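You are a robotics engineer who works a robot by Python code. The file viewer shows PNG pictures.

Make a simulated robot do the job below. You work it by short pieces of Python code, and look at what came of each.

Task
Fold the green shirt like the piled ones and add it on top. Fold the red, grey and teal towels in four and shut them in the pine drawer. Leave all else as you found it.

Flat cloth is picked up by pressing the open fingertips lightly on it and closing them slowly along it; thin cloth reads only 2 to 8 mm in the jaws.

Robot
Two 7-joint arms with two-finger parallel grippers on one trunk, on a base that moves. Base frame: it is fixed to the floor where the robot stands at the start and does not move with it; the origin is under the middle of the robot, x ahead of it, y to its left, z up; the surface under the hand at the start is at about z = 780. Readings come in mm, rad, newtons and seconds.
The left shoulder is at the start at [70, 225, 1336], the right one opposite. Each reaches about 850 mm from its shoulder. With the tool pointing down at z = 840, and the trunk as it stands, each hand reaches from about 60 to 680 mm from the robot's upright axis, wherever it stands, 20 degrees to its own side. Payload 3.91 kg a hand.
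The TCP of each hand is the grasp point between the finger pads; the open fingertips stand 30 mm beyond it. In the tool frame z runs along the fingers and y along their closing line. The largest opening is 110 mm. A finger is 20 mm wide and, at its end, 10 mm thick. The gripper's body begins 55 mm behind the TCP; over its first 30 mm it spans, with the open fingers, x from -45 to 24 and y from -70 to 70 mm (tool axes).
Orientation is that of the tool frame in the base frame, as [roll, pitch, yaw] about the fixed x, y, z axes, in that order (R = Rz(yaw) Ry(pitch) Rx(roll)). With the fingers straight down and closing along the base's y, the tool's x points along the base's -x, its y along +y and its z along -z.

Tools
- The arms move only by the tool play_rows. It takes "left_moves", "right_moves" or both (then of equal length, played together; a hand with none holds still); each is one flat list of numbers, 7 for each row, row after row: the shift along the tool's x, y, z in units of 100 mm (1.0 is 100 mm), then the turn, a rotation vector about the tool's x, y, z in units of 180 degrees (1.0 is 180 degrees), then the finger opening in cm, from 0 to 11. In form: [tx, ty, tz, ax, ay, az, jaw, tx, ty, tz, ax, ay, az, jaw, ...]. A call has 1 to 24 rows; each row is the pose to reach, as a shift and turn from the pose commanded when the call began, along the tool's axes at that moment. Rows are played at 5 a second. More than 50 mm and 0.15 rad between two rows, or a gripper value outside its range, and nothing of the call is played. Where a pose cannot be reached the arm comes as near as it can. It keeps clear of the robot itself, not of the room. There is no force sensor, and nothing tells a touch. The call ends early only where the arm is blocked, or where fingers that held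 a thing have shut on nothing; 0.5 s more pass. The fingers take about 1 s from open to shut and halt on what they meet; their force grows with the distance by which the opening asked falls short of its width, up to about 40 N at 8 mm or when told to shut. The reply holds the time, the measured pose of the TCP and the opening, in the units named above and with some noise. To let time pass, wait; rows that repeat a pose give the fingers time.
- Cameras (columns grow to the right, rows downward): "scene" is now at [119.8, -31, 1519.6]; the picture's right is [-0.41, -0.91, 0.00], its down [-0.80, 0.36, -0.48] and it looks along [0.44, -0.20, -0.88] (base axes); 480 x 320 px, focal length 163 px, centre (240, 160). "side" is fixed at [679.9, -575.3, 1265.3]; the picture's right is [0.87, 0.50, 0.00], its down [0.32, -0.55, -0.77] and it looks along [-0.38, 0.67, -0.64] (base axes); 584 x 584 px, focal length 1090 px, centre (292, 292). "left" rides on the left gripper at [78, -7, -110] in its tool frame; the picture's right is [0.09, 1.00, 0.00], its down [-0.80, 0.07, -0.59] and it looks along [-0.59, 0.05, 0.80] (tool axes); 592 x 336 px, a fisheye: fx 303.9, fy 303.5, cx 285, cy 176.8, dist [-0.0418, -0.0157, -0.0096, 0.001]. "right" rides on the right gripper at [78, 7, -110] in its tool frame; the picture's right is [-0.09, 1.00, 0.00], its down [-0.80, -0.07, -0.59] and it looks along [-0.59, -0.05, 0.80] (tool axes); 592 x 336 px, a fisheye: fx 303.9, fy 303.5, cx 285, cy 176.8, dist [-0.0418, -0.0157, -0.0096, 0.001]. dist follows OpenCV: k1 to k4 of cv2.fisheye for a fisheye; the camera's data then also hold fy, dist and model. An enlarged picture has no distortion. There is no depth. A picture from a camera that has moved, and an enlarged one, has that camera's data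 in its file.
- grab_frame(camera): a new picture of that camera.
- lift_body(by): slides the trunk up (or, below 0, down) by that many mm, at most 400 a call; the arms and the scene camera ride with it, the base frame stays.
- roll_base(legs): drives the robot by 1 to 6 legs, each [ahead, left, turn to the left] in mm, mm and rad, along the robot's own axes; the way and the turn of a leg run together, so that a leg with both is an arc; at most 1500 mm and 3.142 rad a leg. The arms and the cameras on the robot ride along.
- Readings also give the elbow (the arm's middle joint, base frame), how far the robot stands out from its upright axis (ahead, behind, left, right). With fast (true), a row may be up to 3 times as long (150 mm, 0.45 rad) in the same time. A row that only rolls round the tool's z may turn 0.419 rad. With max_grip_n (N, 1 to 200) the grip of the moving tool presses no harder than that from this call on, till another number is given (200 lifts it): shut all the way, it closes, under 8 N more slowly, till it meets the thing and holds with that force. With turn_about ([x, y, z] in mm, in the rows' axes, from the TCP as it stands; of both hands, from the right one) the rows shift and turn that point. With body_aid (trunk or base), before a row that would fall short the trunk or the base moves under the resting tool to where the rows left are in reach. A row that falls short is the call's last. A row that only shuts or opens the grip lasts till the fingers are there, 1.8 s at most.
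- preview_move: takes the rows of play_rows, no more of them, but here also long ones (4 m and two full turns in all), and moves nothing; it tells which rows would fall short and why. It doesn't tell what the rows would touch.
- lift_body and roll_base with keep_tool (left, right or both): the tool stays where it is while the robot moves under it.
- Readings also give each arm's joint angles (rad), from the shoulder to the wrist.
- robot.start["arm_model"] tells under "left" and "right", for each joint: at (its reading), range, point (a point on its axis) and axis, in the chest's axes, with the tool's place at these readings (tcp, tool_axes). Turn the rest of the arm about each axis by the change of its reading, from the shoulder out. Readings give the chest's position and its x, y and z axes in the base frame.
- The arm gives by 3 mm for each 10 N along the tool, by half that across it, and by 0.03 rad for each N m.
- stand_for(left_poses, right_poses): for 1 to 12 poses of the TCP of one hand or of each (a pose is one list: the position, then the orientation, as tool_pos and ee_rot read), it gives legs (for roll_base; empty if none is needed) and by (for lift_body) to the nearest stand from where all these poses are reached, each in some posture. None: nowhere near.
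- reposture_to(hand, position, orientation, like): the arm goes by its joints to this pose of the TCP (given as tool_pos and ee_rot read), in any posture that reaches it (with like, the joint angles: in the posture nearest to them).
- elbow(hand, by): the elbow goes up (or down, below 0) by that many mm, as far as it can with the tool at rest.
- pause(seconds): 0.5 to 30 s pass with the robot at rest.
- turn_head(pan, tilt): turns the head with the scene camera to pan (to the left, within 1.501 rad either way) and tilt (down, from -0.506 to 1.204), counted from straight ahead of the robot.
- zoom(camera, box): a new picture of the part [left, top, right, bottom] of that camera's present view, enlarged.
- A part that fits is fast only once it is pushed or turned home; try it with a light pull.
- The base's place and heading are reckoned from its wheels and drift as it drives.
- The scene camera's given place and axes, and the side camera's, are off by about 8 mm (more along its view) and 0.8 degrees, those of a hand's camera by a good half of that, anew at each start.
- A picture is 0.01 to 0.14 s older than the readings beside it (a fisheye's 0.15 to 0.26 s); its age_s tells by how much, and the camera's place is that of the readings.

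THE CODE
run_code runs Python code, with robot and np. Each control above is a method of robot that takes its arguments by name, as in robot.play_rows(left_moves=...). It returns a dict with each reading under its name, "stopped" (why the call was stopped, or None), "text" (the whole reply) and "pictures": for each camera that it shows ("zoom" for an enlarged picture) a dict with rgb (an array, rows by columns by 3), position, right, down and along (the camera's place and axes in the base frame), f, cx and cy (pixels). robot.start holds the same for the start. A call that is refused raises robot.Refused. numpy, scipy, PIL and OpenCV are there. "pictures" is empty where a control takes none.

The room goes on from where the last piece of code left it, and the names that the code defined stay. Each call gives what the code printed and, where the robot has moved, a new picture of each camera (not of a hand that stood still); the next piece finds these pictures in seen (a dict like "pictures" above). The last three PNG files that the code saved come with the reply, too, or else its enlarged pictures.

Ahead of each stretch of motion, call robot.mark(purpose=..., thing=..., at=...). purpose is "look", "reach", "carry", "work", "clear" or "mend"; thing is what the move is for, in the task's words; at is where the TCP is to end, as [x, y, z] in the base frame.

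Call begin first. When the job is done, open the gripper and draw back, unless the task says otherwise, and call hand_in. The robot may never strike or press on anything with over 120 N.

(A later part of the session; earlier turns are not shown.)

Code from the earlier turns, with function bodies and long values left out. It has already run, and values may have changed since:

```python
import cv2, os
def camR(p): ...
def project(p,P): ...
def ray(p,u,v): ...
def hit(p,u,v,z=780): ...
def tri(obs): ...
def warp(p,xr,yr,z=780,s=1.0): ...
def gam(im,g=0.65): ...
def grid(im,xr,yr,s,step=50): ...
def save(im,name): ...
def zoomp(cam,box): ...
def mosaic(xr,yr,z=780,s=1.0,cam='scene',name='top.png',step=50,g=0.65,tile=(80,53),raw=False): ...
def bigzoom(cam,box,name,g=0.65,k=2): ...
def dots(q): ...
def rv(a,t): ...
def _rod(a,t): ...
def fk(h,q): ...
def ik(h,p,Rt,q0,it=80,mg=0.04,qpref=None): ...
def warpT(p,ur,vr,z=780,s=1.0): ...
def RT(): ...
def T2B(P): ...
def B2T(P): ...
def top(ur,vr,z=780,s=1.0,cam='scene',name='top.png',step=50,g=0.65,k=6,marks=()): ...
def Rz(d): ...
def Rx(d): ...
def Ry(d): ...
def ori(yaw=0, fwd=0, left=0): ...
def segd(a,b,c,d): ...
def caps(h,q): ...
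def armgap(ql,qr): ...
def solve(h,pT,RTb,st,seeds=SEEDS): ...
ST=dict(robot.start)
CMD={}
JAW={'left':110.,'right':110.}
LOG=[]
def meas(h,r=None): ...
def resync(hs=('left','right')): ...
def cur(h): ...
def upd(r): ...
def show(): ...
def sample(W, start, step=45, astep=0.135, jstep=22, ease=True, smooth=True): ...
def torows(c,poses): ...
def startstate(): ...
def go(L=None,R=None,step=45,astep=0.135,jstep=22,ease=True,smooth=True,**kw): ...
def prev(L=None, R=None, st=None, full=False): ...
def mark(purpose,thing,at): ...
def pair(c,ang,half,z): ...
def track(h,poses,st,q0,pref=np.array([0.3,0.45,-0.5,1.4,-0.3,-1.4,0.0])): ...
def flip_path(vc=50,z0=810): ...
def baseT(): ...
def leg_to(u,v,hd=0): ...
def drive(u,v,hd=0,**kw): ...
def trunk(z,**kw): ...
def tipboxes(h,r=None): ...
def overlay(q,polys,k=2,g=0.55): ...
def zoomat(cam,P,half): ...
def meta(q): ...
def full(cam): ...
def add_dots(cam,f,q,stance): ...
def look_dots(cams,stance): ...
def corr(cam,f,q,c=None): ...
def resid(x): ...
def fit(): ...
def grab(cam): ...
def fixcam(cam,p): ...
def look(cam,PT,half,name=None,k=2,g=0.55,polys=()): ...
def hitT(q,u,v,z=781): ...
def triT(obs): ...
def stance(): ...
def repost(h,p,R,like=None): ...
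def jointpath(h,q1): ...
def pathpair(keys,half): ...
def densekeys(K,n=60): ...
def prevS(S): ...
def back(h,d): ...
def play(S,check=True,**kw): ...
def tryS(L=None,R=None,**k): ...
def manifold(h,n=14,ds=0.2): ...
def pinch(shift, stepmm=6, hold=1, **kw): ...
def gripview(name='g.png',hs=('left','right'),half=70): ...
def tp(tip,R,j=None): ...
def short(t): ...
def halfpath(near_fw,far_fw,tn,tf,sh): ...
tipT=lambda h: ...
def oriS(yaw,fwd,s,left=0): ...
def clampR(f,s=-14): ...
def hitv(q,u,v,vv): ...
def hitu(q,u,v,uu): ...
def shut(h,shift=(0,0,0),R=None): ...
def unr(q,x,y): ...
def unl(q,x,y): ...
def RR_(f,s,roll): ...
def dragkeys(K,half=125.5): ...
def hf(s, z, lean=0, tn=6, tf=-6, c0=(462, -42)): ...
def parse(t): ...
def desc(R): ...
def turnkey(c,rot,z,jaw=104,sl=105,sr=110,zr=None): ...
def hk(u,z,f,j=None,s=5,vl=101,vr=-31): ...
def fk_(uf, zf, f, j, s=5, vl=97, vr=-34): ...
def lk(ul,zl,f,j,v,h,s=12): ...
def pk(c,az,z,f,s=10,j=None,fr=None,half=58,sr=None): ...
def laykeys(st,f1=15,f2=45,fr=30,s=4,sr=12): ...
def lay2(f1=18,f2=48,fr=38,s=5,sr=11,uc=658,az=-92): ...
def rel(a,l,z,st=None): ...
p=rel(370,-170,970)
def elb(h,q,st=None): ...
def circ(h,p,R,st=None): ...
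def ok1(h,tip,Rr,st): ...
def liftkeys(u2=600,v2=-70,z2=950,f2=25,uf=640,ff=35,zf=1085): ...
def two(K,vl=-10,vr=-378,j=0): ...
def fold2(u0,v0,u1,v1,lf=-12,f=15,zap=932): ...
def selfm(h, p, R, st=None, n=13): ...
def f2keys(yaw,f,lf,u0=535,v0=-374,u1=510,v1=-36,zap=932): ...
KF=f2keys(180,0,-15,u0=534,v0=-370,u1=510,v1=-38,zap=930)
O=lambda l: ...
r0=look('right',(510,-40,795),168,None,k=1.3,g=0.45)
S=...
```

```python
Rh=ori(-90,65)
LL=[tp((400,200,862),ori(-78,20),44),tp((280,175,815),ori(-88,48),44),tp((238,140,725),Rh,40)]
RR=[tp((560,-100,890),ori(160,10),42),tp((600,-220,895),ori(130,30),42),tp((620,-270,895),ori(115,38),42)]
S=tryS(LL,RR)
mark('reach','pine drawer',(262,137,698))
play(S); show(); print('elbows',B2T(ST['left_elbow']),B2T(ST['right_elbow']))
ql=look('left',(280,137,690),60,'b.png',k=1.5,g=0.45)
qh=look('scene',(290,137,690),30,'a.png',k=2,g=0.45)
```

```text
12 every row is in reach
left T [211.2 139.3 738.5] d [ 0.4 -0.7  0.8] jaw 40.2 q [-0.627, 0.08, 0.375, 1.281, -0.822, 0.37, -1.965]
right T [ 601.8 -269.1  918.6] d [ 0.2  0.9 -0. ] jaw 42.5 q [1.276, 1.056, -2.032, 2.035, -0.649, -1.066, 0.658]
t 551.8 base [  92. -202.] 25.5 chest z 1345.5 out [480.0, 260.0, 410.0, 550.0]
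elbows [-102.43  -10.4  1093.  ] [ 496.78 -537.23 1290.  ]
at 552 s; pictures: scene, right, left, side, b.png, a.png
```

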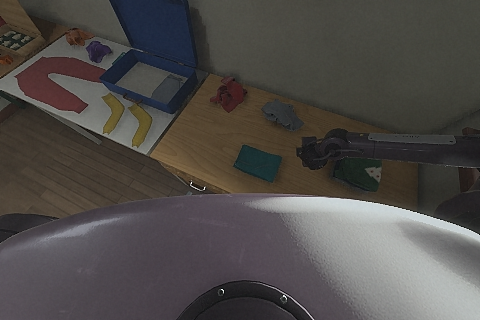

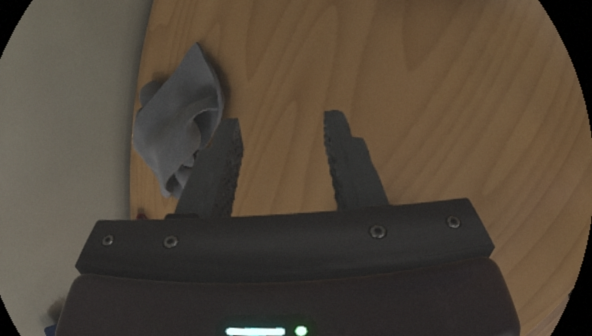

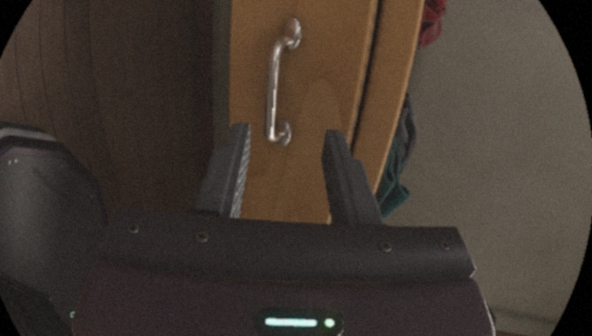

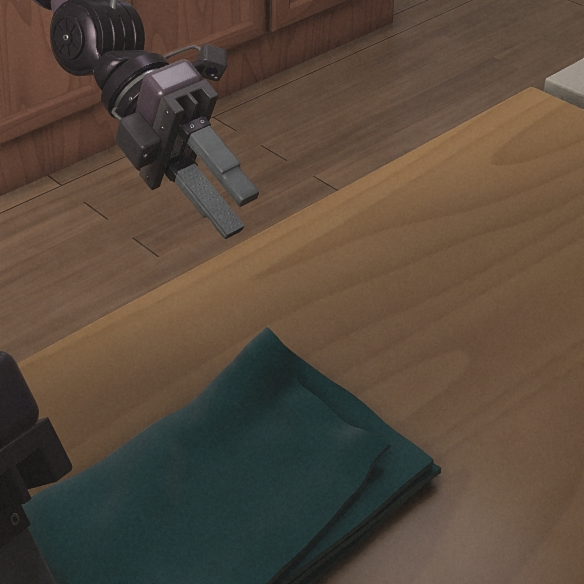

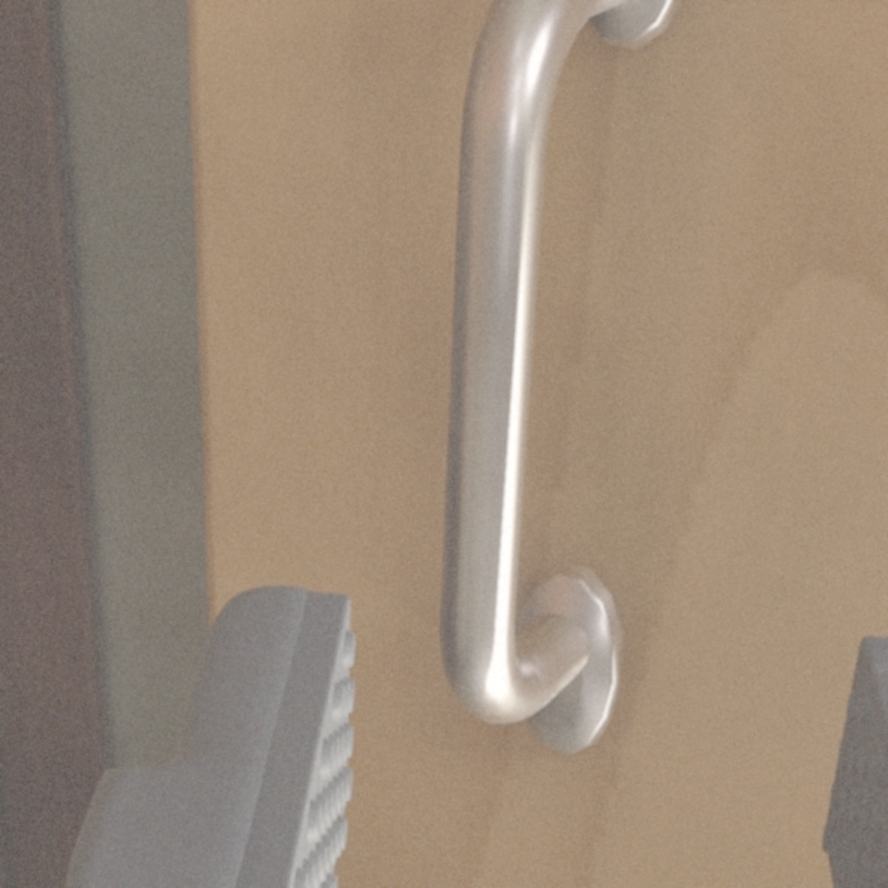

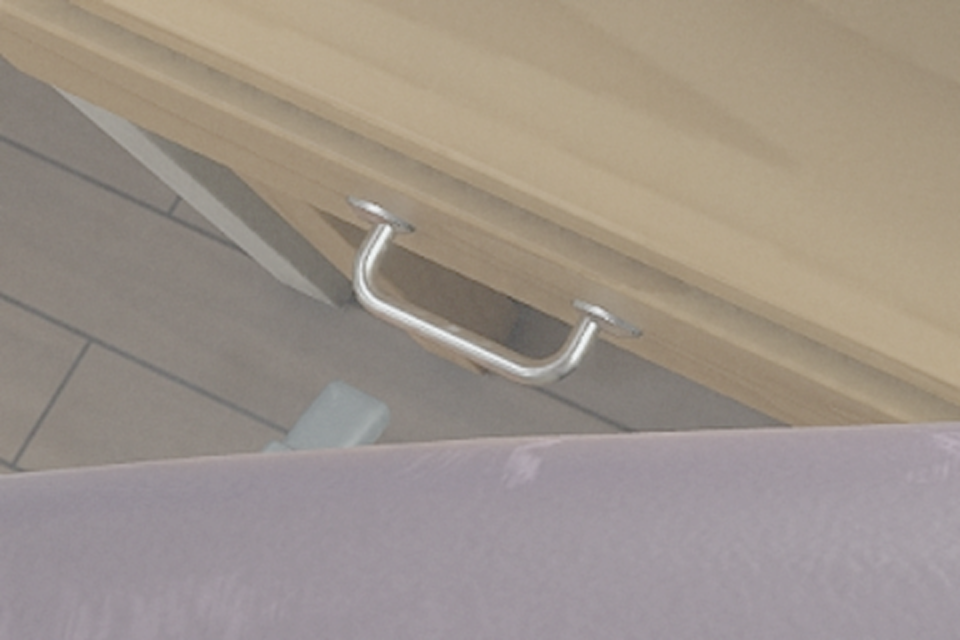

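```python
print('right foot',triT([(qh,606,319),(ql,572,655)]))
pl=grab('left')
print('left foot',triT([(qh,381,216),(pl,292,33)]))
def line_plane(q,a,b):
    k=q.get('k',1); o=B2T(q['position']); 
    r=lambda x,y: hitT(q,x,y,600)-o
    n=np.cross(r(*a),r(*b)); n/=np.linalg.norm(n); return n,n@o
n1,d1=line_plane(qh,(390,312),(505,367)); 
o=B2T(ql['position']); r=lambda x,y: hitu(ql,x,y,300)-o
n2=np.cross(r(500,170),r(478,600)); n2/=np.linalg.norm(n2); d2=n2@o
for v in (110,140,170): print(v,np.linalg.solve(np.array([n1,n2,[0,1,0]]),[d1,d2,v]).round(1))
q=look('left',(60,-150,500),110,'a.png',k=1.4,g=0.4,polys=[[(316,-77,744),(30,-77,744),(30,-77,633),(316,-77,633)]])
```

```text
right foot (array([309. , 101.9, 690.8]), array([2.5, 2.5]))
left foot (array([306.1, 186.4, 691.9]), array([1.9, 1.9]))
110 [279.5 110.  693.6]
140 [279.1 140.  693.5]
170 [278.8 170.  693.4]
at 552 s; pictures: a.png
```

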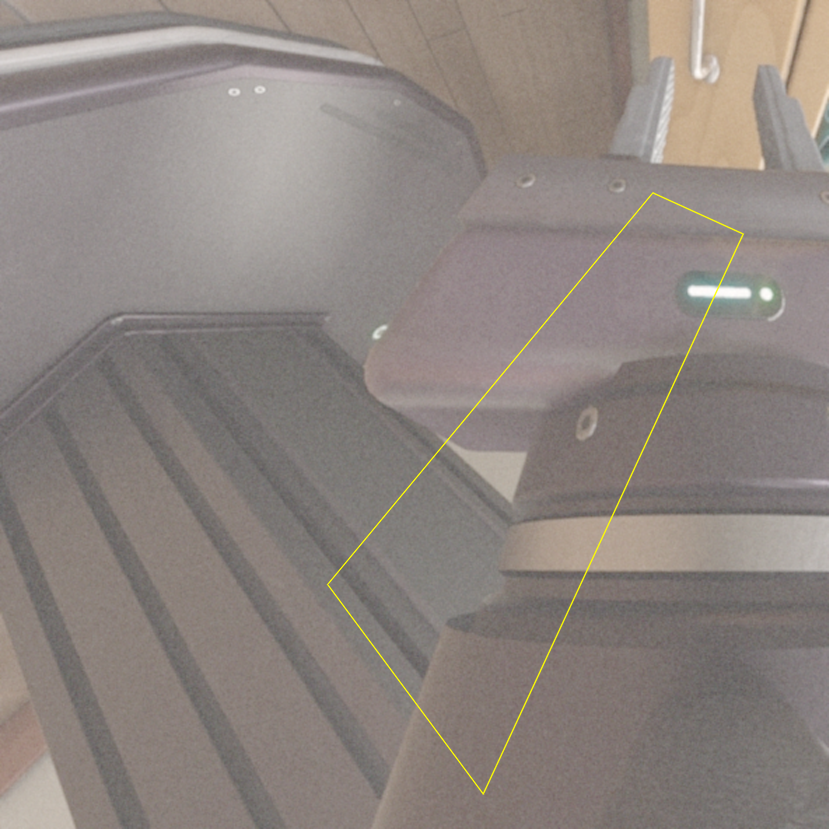

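```python
st=stance()
for z in (150,200,250,300,350):
    o=[(Rz(-st[2])@(hitT(q,x,y,z)-[st[0],st[1],0]))[:2].round(0) for x,y in [(117,320),(330,318)]]
    print(z,o)
```

```text
150 [array([-108.,   20.]), array([-108., -195.])]
200 [array([-84.,  49.]), array([ -84., -150.])]
250 [array([-60.,  77.]), array([ -60., -104.])]
300 [array([-36., 105.]), array([-36., -59.])]
350 [array([-13., 133.]), array([-12., -14.])]
at 552 s; pictures: none, as the robot has not moved
```

```python
go([tp((268,144,699),Rh,34),tp((291.5,144,687.5),Rh,34)],None,step=16); 
g0=look('left',(280,144,690),70,None,k=1,g=0.45)
go([(None,None,0)],None,jstep=40); show()
g1=look('left',(280,144,690),70,None,k=1,g=0.45); save(np.hstack([g0['im'],g1['im']]),'g.png')
```

```text
left T [264.6 143.3 700.8] d [ 0.2 -0.7  0.6] jaw 8.2 q [-0.424, 0.094, 0.304, 1.047, -0.773, 0.379, -2.018]
right T [ 601.9 -269.7  919. ] d [0.3 0.3 0.4] jaw 42.5 q [1.278, 1.059, -2.032, 2.039, -0.649, -1.066, 0.656]
t 554.3 base [  92. -202.] 25.5 chest z 1345.3 out [480.0, 260.0, 400.0, 550.0]
at 554 s; pictures: scene, left, side, g.png
```

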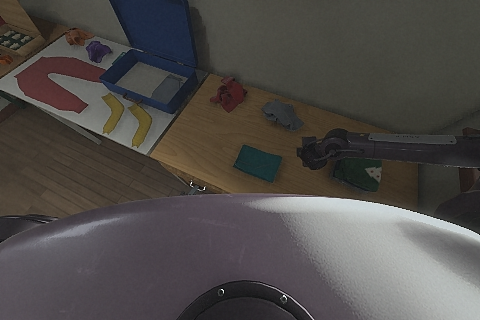

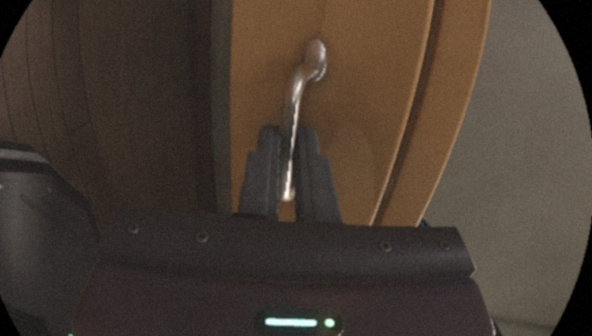

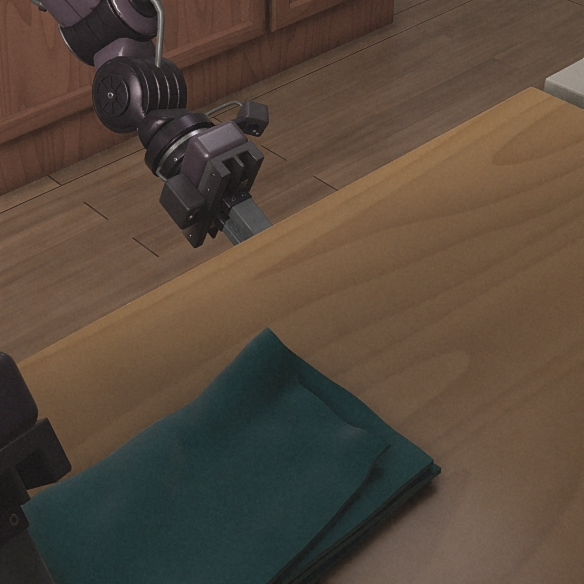

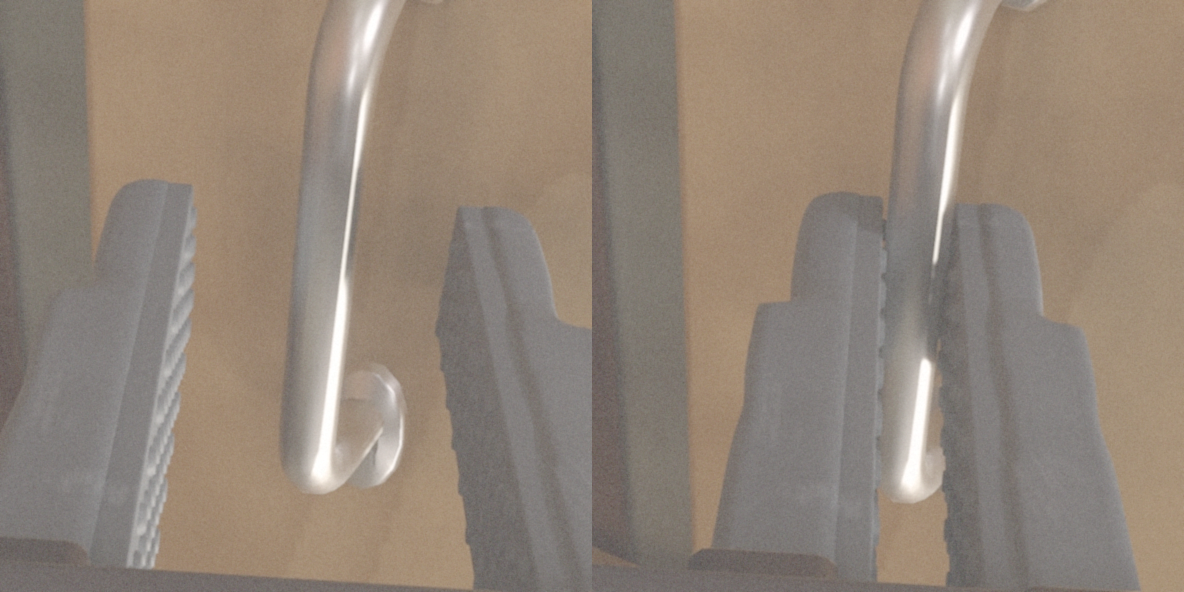

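```python
mark('work','pine drawer',(75,144,700))
S=tryS([tp((281,144,687.8),Rh,0),tp((101.5,144,687.8),Rh,0)],None,step=18); play(S); show()
p=grab('side'); save(cv2.resize(gam(p['rgb'],0.6),None,fx=1.6,fy=1.6,interpolation=cv2.INTER_CUBIC),'b.png')
qh=look('scene',(260,180,650),70,'a.png',k=2,g=0.45)
gripview('g.png',hs=('left',),half=160)
```

```text
12 every row is in reach
STOPPED/SHORT 9.437512808605279 None time: 557.1
left_tool_pos: [120.7, 110.3, 700.6]
left_ee_rot: [2.0, 0.004, 1.278]
left_gripper_width: 8.2
left_joint angles: [-0.62, 0.295, 0.262, 0.84, -0.92, 0.796, -2.124]
left_elbow: [-100.0, 81.0, 1102.0]
right_tool_pos: [497.2, -434.5, 918.6]
right_ee_rot: [-2.525, -0.269, -1.515]
right_gripper_width: 42.5
right_joint angles: [1.278, 1.059, -2.032, 2.039, -0.649, -1.068, 0.656]
right_elbow: [317.0, -660.0, 1290.0]
left joints allow a turn about the tool's z of: [2.967, -5.585]
trunk travel left (down, up): [-841.0, 99.0]
robot x, y, heading: [28.9, -219.8, 0.149]
stands out: [480.0, 260.0, 480.0, 560.0]
chest position: [30.0, -221.3, 1345.3]
chest axes: [[0.989, 0.1476, -0.0029], [-0.1476, 0.9891, 0.0011], [0.003, -0.0007, 1.0]]
head pan, tilt: [0.0, 1.152]
Traceback (most recent call last):
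  File "code233", line 2, in <module>
    S=tryS([tp((281,144,687.8),Rh,0),tp((101.5,144,687.8),Rh,0)],None,step=18); play(S); show()
                                                                                ~~~~^^^
  File "code36", line 7, in play
    return _play(S,**kw)
  File "code8", line 61, in play
    print('STOPPED/SHORT',err,r['stopped'],r['text']); resync(list(S)); raise RuntimeError('stopped')
                                                                        ^^^^^^^^^^^^^^^^^^^^^^^^^^^^^
RuntimeError: stopped
at 557 s; pictures: scene, left, side
```

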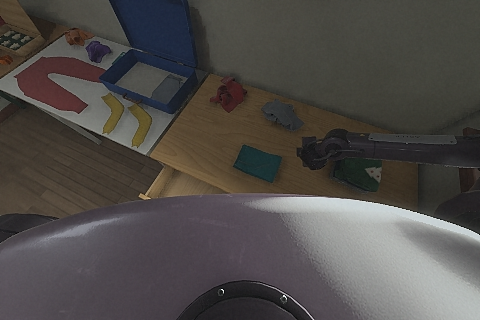

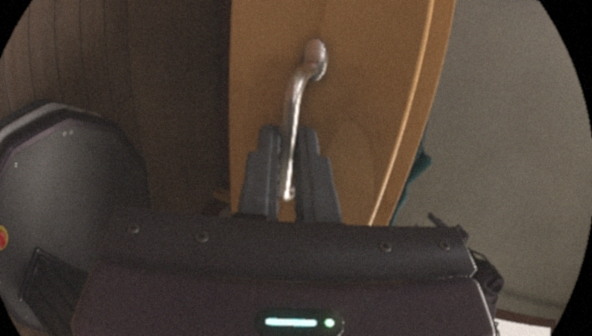

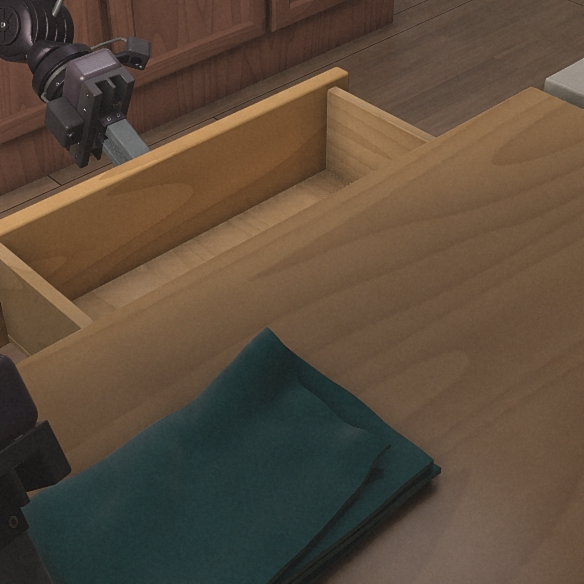

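```python
show()
ps=grab('side'); qs2=look('side',(200,150,700),200,'b.png',k=1.6,g=0.5)
qh=look('scene',(240,230,660),50,'a.png',k=2,g=0.45)
```

```text
left T [ 83.2 140.8 700.6] d [0. 0. 0.] jaw 8.2 q [-0.62, 0.295, 0.262, 0.84, -0.92, 0.796, -2.124]
right T [ 602.5 -270.1  918.6] d [ 1.  -0.1 -0. ] jaw 42.5 q [1.278, 1.059, -2.032, 2.039, -0.649, -1.068, 0.656]
t 557.1 base [  92. -202.] 25.5 chest z 1345.3 out [480.0, 260.0, 480.0, 560.0]
at 557 s; pictures: b.png, a.png
```

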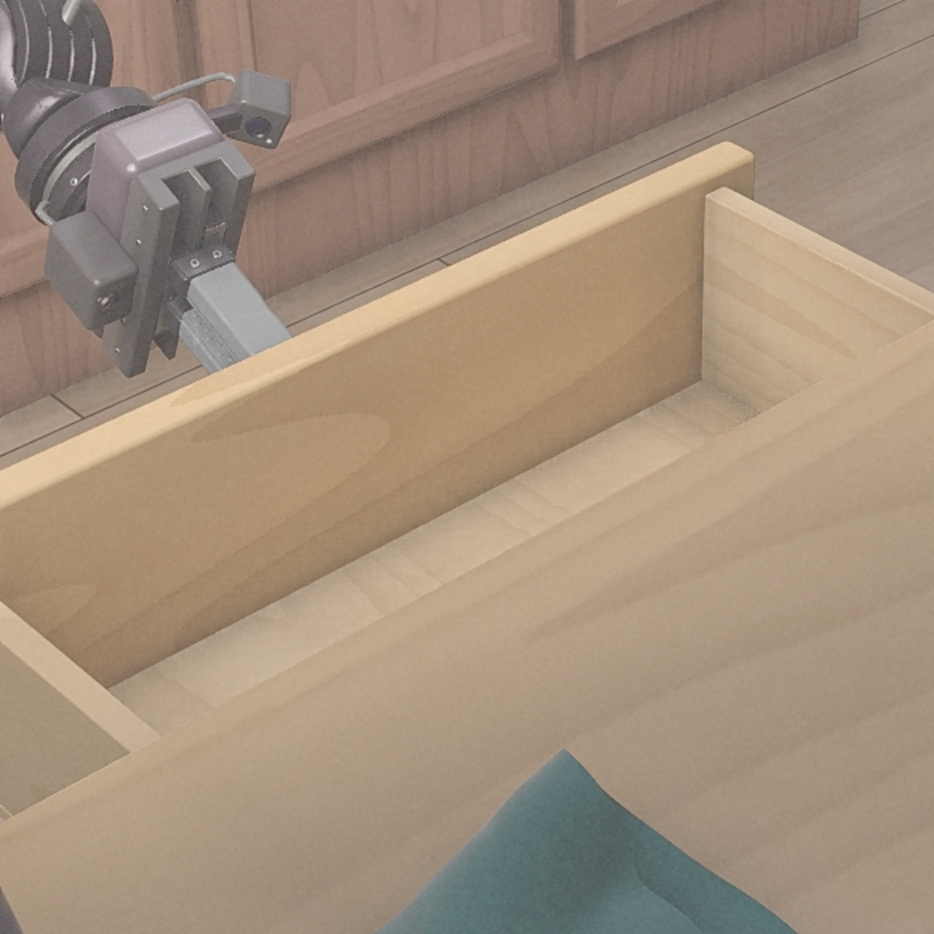

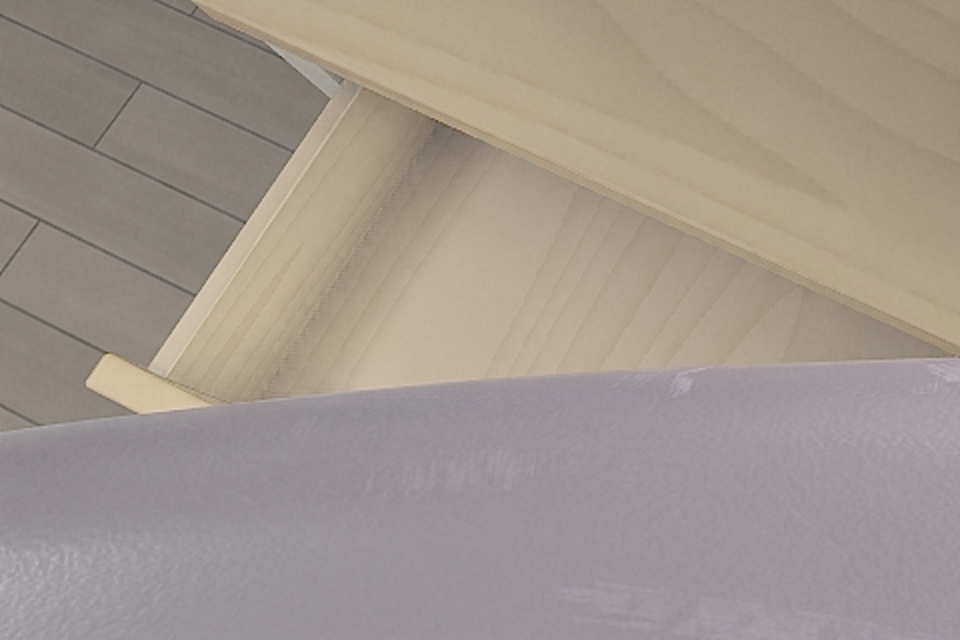

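```python
X,e=triT([(qs2,705,197),(qh,163,378)]); print('left wall top front',X,e)
print('front top corner',triT([(qs2,755,156),(qh,107,352)]))
print('floor corner',hitu(qs2,703,382,X[0]).round(1),hitv(qs2,703,382,X[1]).round(1))
for z in (635,645,655): print(z,hitT(qh,440,125,z).round(0),hitT(qh,275,375,z).round(0),hitT(qs2,703,382,z).round(0),hitT(qs2,108,688,z).round(0))
print('right wall inner top',hitT(qs2,2,603,X[2]).round(0),hitT(qs2,158,737,X[2]).round(0),'outer',hitT(qs2,0,642,X[2]).round(0))
print('table edge side',hitT(qs2,500,548,780).round(0),' scene',hitT(qh,600,180,780).round(0))
```

```text
left wall top front [141.6 333.9 721.4] [0.6 0.6]
front top corner (array([140.6, 364.4, 729. ]), array([1.1, 1.1]))
floor corner [141.6 336.2 626.6] [143.9 333.9 628.7]
635 [332. 331. 635.] [164. 329. 635.] [151. 327. 635.] [145.  13. 635.]
645 [330. 325. 645.] [165. 324. 645.] [161. 316. 645.] [156.   7. 645.]
655 [328. 320. 655.] [165. 318. 655.] [172. 305. 655.] [167.   1. 655.]
right wall inner top [175. -38. 721.] [269. -40. 721.] outer [193. -50. 721.]
table edge side [328.  57. 780.]  scene [319. 162. 780.]
at 557 s; pictures: none, as the robot has not moved
```

```python
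a=hitT(qs2,755,154,744); b=hitT(qs2,727,141,744); print(a.round(0),b.round(0))
w=hitu(qs2,705,197,a[0]); fl=hitu(qs2,703,382,a[0]); print('wall top',w.round(0),'floor',fl.round(0), 'floor r',hitu(qs2,108,688,a[0]).round(0))
print('right wall inner',hitT(qs2,2,603,w[2]).round(0),hitT(qs2,158,737,w[2]).round(0))
print('scene: front corner',hitT(qh,107,352,744).round(0),hitT(qh,85,385,744).round(0),'wall top inner',hitT(qh,163,378,w[2]).round(0),hitT(qh,360,88,w[2]).round(0),'floor',hitT(qh,440,125,fl[2]).round(0),hitT(qh,275,375,fl[2]).round(0))
```

```text
[158. 347. 744.] [142. 346. 744.]
wall top [158. 318. 735.] floor [158. 319. 642.] floor r [158.   6. 647.]
right wall inner [191. -46. 735.] [283. -47. 735.]
scene: front corner [141. 353. 744.] [123. 353. 744.] wall top inner [142. 325. 735.] [315. 328. 735.] floor [330. 327. 642.] [165. 325. 642.]
at 557 s; pictures: none, as the robot has not moved
```

```python
def rawgo(L=None,R=None,**k):
    S=sample({h:w for h,w in(('left',L),('right',R)) if w is not None},startstate(),**k)
    t=prevS(S); assert 'every row' in t,t
    args={h+'_moves':torows(cur(h),S[h]) for h in S}
    r=upd(robot.play_rows(**args)); LOG.append(r['text'])
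    for h in S: p,Rr,j=S[h][-1]; CMD[h]=(T2B(p),RT()@Rr); JAW[h]=j
    if r['stopped']: print('STOPPED',r['stopped']); resync(list(S))
    return r
print(JAW, cur('left')[0])
# the robot's own commanded pose is still the last one asked for
CMD['left']=(T2B(tp((101.5,144,687.8),Rh)[0]),RT()@Rh)
print(robot.preview_move(left_moves=[0,0,0,0,0,0,0])['text'])
```

```text
{'left': 0.0, 'right': 42.0} [ 83.18 140.77 700.6 ]
every row is in reach
at 557 s; pictures: scene, side
```

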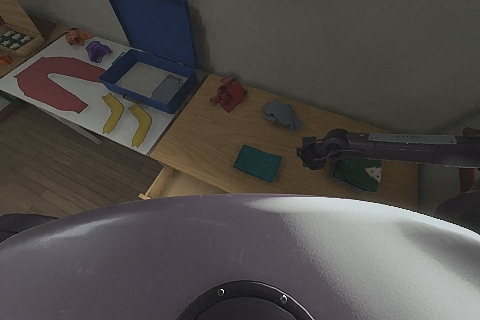

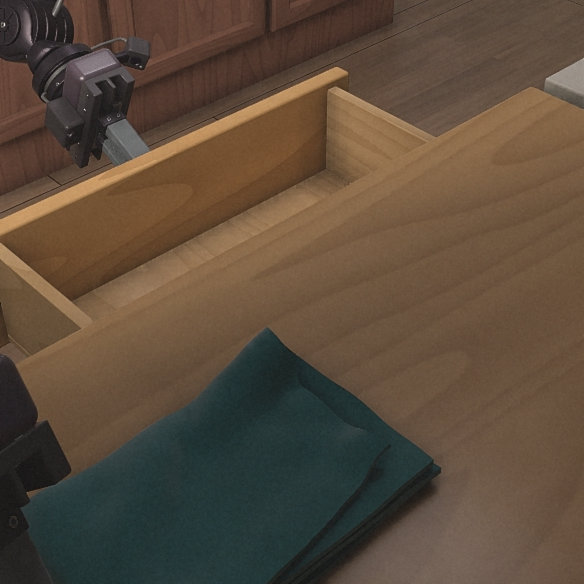

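```python
rawgo([tp((93.5,141,687.8),Rh,0)],step=5); show()
```

```text
left T [ 75.5 140.5 700.6] d [ 9.2 -0.5  0.1] jaw 8.2 q [-0.627, 0.305, 0.25, 0.824, -0.922, 0.82, -2.129]
right T [ 602.2 -269.4  918.8] d [0.7 0.6 0.2] jaw 42.5 q [1.278, 1.059, -2.032, 2.04, -0.649, -1.068, 0.656]
t 557.9 base [  92. -202.] 25.5 chest z 1345.3 out [480.0, 260.0, 480.0, 550.0]
at 558 s; pictures: scene, left, side
```

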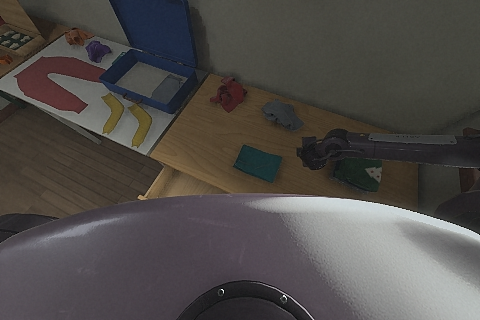

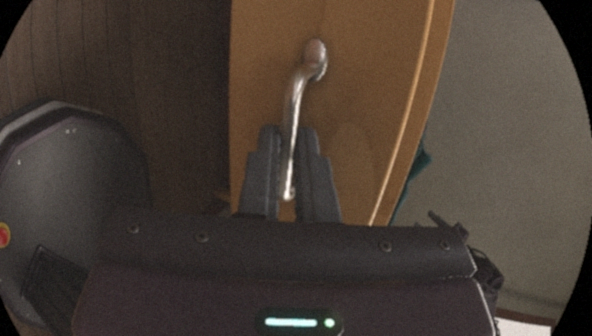

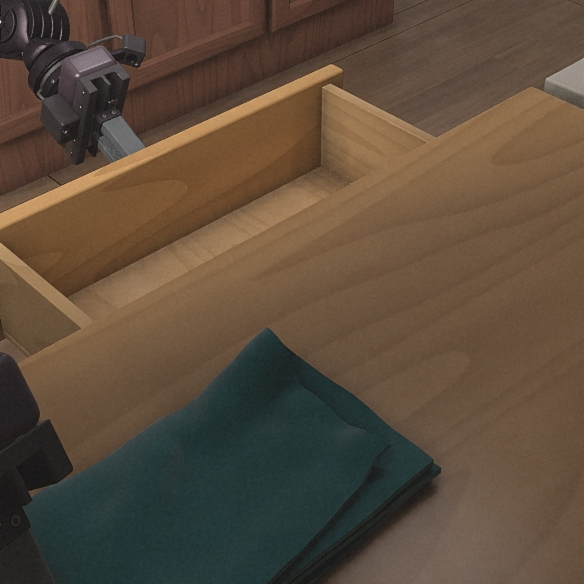

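```python
print(short(prev([tp((50,140.3,687.8),Rh,0),tp((3,139.6,687.8),Rh,0)],None)))
mark('work','pine drawer',(-15,140,700))
for u in (75,57,39,21,3):
    rawgo([tp((u,141-(93.5-u)*0.015,687.8),Rh,0)],step=10)
    d=B2T(meas('left')[0])-cur('left')[0]; print(u,d.round(1),ST['left_gripper_width'])
    if d[0]>12 or ST['left_gripper_width']<6: break
show()
```

```text
OK
75 [ 8.8 -0.4  0.1] 8.2
57 [ 9.  -0.5  0.1] 8.2
39 [ 8.7 -0.5  0.1] 8.2
21 [ 9.4 -0.5  0.1] 8.2
3 [ 9.  -0.5  0.1] 8.2
left T [-15.1 139.2 700.6] d [ 9.  -0.5  0.1] jaw 8.2 q [-0.571, 0.45, -0.059, 0.499, -0.857, 1.23, -2.135]
right T [ 601.9 -269.3  919. ] d [0.4 0.7 0.4] jaw 42.5 q [1.278, 1.059, -2.033, 2.039, -0.648, -1.068, 0.656]
t 561.6 base [  92. -202.] 25.5 chest z 1345.5 out [480.0, 260.0, 520.0, 550.0]
at 562 s; pictures: scene, left, side
```

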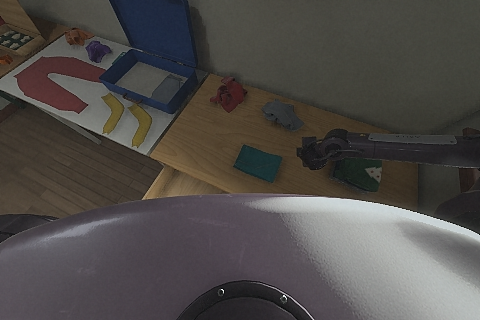

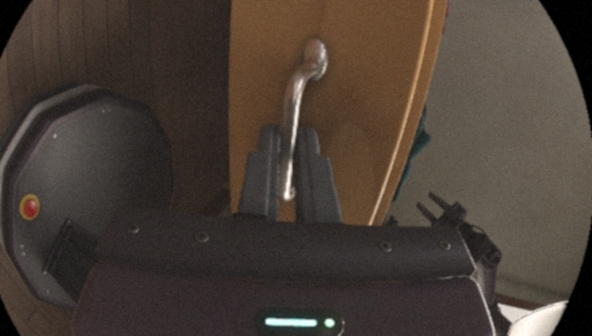

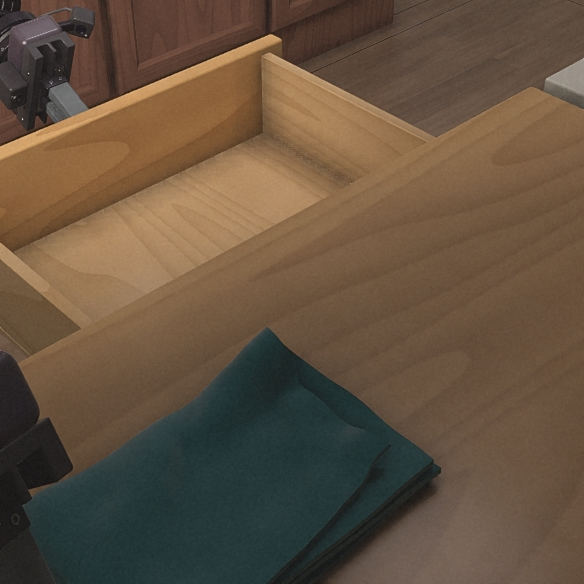

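```python
Rq=ori(0,4,-10)
LL=[tp((-12,140,700),Rh,30),tp((-15,150,790),ori(-85,45),36),tp((160,190,840),ori(-60,15),46),tp((400,100,860),ori(-25,10,-5),58),tp((506,-21,835),Rq,62)]
S=sample({'left':LL},{'left':(tp((12,139.5,687.8),Rh)[0],Rh,30)}); print(len(S['left']),prevS(S))
LL2=[tp((-12,140,700),Rh,30),tp((-15,170,780),ori(-85,30),36),tp((120,260,820),ori(-60,0),46),tp((380,160,850),ori(-25,5,-5),58),tp((506,-21,835),Rq,62)]
S=sample({'left':LL2},{'left':(tp((12,139.5,687.8),Rh)[0],Rh,30)}); print(len(S['left']),prevS(S))
```

```text
20 every row is in reach
23 every row is in reach
at 562 s; pictures: scene, side
```

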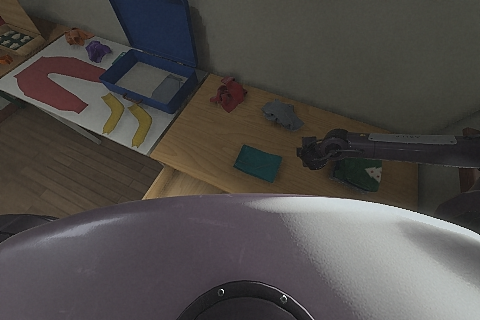

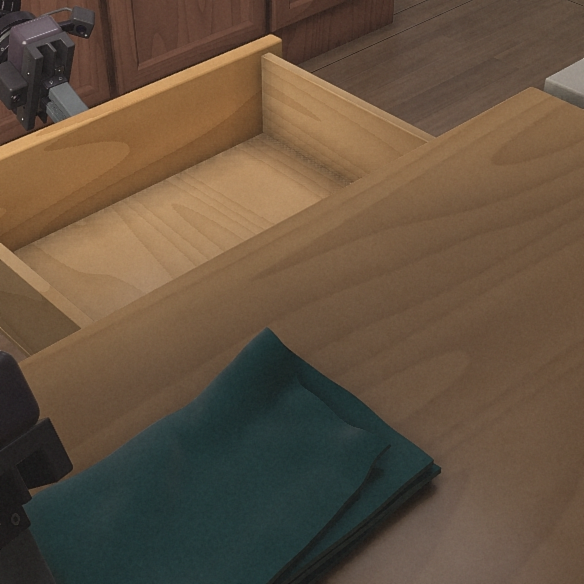

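```python
mark('clear','pine drawer',(-45,140,716))
go([tp((11.5,139.2,687.8),Rh,0),tp((11.5,139.2,687.8),Rh,30)],None,jstep=40,step=12,smooth=False)
LL=[tp((-22,140,703),Rh,30),tp((-20,150,790),ori(-85,45),36),tp((160,190,840),ori(-60,15),46),tp((400,100,860),ori(-25,10,-5),58),tp((506,-21,835),Rq,62)]
S=tryS(LL,None,step=42)
mark('reach','teal towel',(504,-16,815))
play(S); show()
b=top((420,600),(-110,60),z=790,s=4.5,cam='left',name='b.png',step=10,k=3,g=0.45)
```

```text
21 every row is in reach
left T [505.5 -16.6 864.2] d [ 1.5 -0.8 -0.3] jaw 60.8 q [0.74, 0.204, -1.04, 1.213, -1.335, -0.702, 1.77]
right T [ 601.9 -269.7  919. ] d [0.3 0.3 0.4] jaw 42.5 q [1.276, 1.063, -2.03, 2.046, -0.651, -1.073, 0.658]
t 567.5 base [  92. -202.] 25.5 chest z 1345.1 out [550.0, 260.0, 350.0, 560.0]
at 568 s; pictures: scene, left, side, b.png
```

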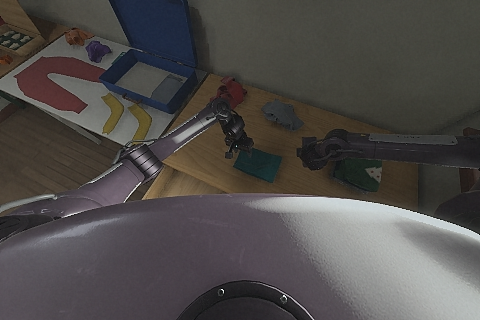

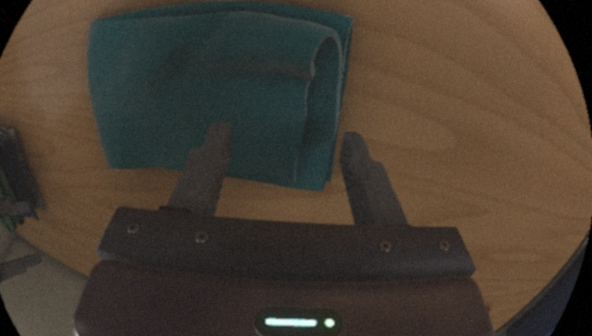

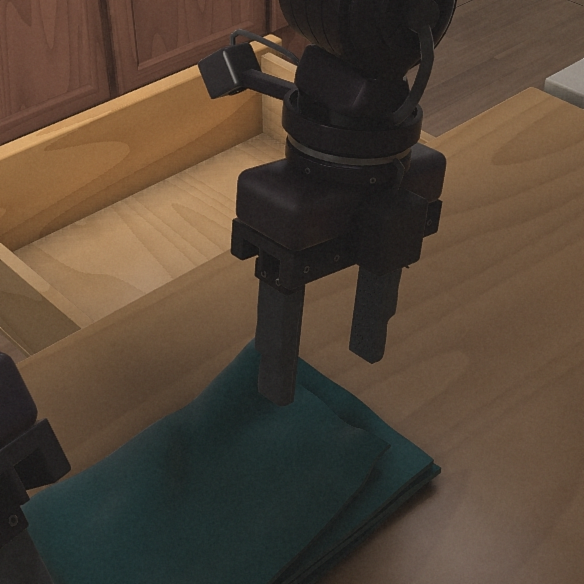

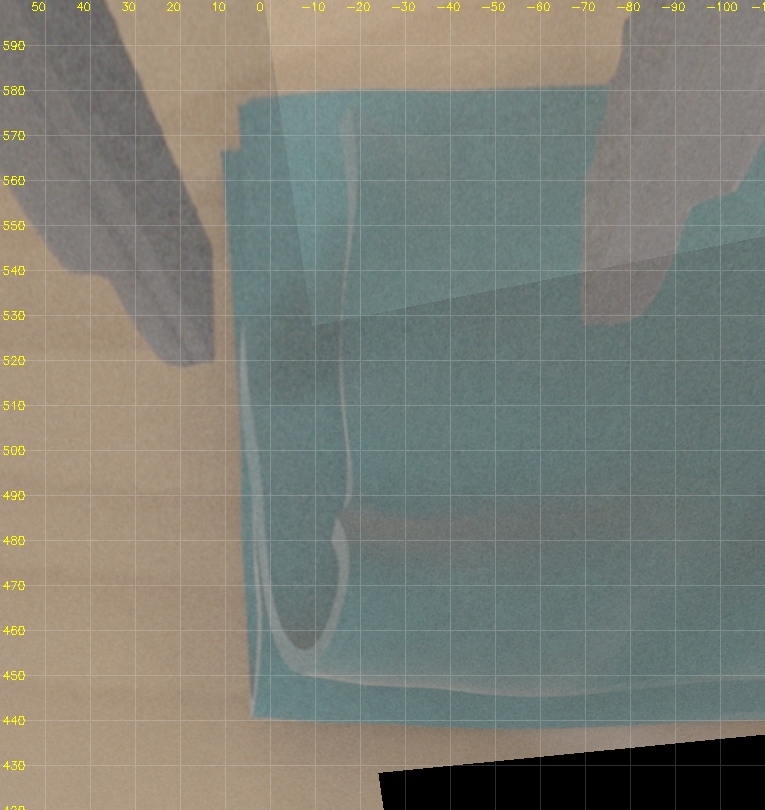

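```python
pre=[tp((510,-19,788),Rq,60),tp((510,-44,790),Rq,0)]
# (1) hang high, lay along v in the back row
A=pre+[tp((505,-80,860),ori(0,4,-5),0),tp((480,-120,945),ori(0,4,0),0),tp((350,-40,945),ori(0,4,0),0),tp((255,0,900),ori(0,4,0),0),tp((255,-10,810),ori(0,4,0),0),tp((255,60,730),ori(0,4,-5),0),tp((255,120,672),ori(0,4,-10),0)]
# (2) drag low, turning, lay along u at the left
B=pre+[tp((495,0,830),ori(25,4,-5),0),tp((440,110,860),ori(55,5,0),0),tp((340,220,870),ori(80,5,0),0),tp((285,250,850),ori(90,0,0),0),tp((270,250,790),ori(90,0,0),0),tp((210,250,715),ori(90,0,0),0),tp((155,250,672),ori(90,5,0),0)]
# (3) low drag, then lay along v
C=pre+[tp((490,0,840),ori(10,4,-5),0),tp((400,70,880),ori(25,5,0),0),tp((270,110,880),ori(15,4,0),0),tp((250,20,850),ori(0,4,0),0),tp((255,-10,810),ori(0,4,0),0),tp((255,60,730),ori(0,4,-5),0),tp((255,120,672),ori(0,4,-10),0)]
for n,K in (('A',A),('B',B),('C',C)):
    print(n,end=' '); tryS(K,None)
    for cz in (1390,1440): print('   ',cz,short(prev(K[3:],None,st=(92,-202,25.5,cz))))
```

```text
A 22 every row is in reach
    1390 OK
    1440 OK
B 22 every row is in reach
    1390 OK
    1440 OK
C 21 every row is in reach
    1390 OK
    1440 OK
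at 568 s; pictures: scene, side
```

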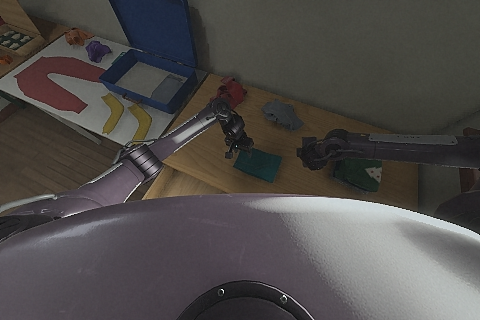

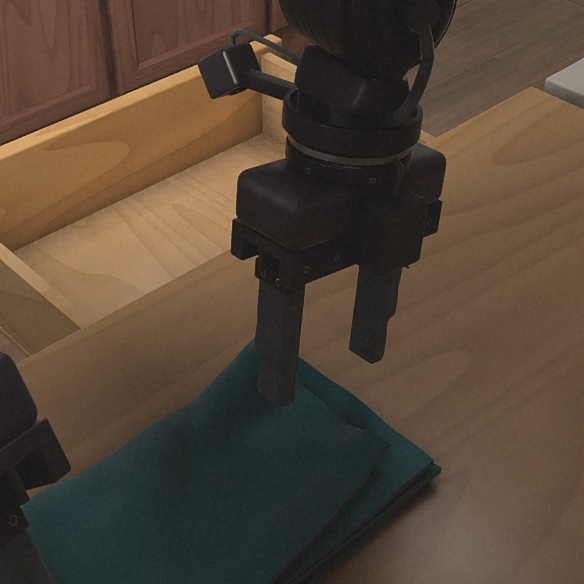

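```python
go([tp((509,-18.5,805),Rq,60),tp((509,-18.5,787),Rq,60)],None,step=16); show()
yv=Rq[:,1]*np.sign(Rq[1,1])
pinch({'left':-23*yv+[0,0,-2.5]},stepmm=7); show()
g=look('left',tipT('left'),150,'a.png',k=1.3,g=0.45)
qs2=look('side',tipT('left'),130,'b.png',k=1.3,g=0.5)
```

```text
left T [508.5 -14.4 817.4] d [ 1.6 -1.   0.9] jaw 60.1 q [0.712, 0.18, -1.086, 1.072, -1.166, -0.66, 1.597]
right T [ 602.  -270.1  918.9] d [ 0.4 -0.1  0.3] jaw 42.5 q [1.276, 1.063, -2.032, 2.044, -0.649, -1.072, 0.656]
t 569.9 base [  92. -202.] 25.5 chest z 1345.1 out [540.0, 260.0, 340.0, 560.0]
left T [509.2 -35.8 820.7] d [2.3 0.2 2.7] jaw 13.3 q [0.705, 0.143, -1.094, 1.08, -1.164, -0.698, 1.634]
right T [ 601.9 -270.3  919.1] d [ 0.4 -0.3  0.5] jaw 42.5 q [1.278, 1.063, -2.032, 2.044, -0.649, -1.072, 0.656]
t 572.6 base [  92. -202.] 25.5 chest z 1345.1 out [530.0, 260.0, 330.0, 560.0]
at 573 s; pictures: scene, left, side, a.png, b.png
```

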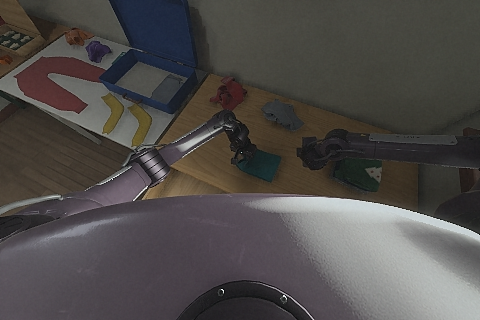

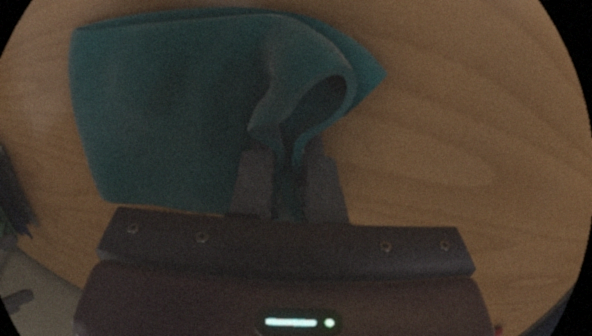

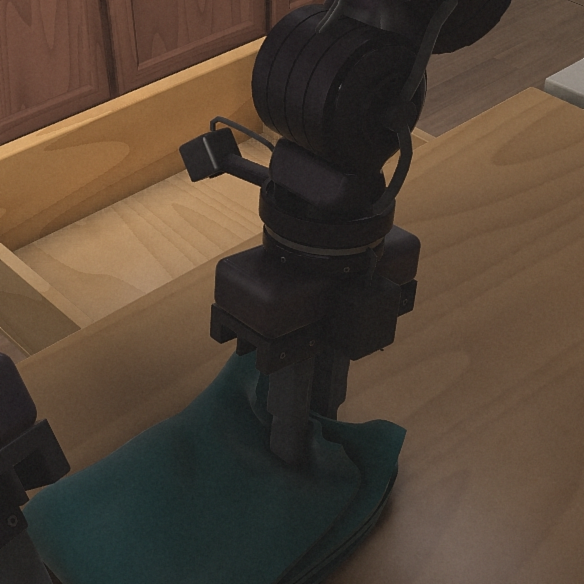

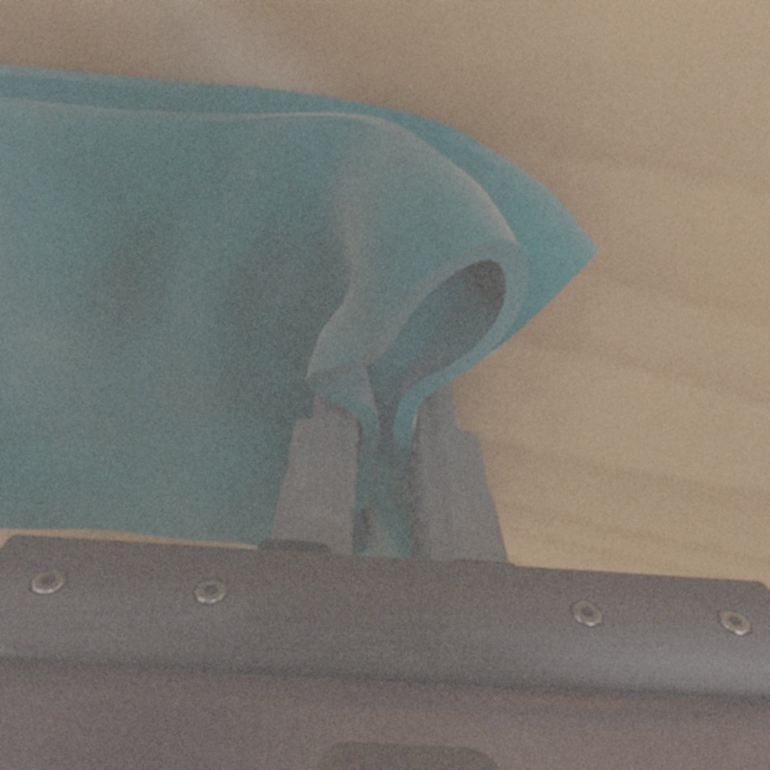

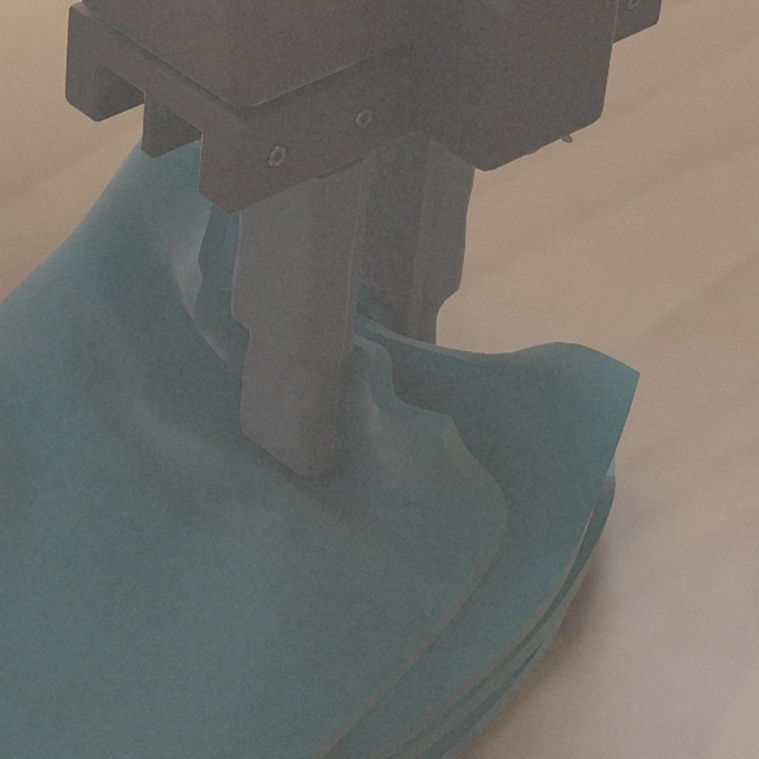

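```python
mark('carry','teal towel',(253,125,700))
go([tp((508,-48,810),ori(0,4,-8),0),tp((505,-75,855),ori(0,4,-4),0)],None,step=16); show()
g=look('left',tipT('left'),168,'a.png',k=1.3,g=0.45)
qs2=look('side',tipT('left')-[0,0,30],170,'b.png',k=1.3,g=0.5)
```

```text
left T [504.2 -73.6 884.5] d [ 1.3 -0.7 -0.4] jaw 12.9 q [0.778, 0.058, -1.114, 1.213, -1.438, -0.834, 1.988]
right T [ 602.2 -270.1  918.9] d [ 0.7 -0.1  0.3] jaw 42.5 q [1.276, 1.063, -2.03, 2.046, -0.653, -1.073, 0.66]
t 574.3 base [  92. -202.] 25.5 chest z 1345.0 out [530.0, 260.0, 300.0, 560.0]
at 574 s; pictures: scene, left, side, a.png, b.png
```

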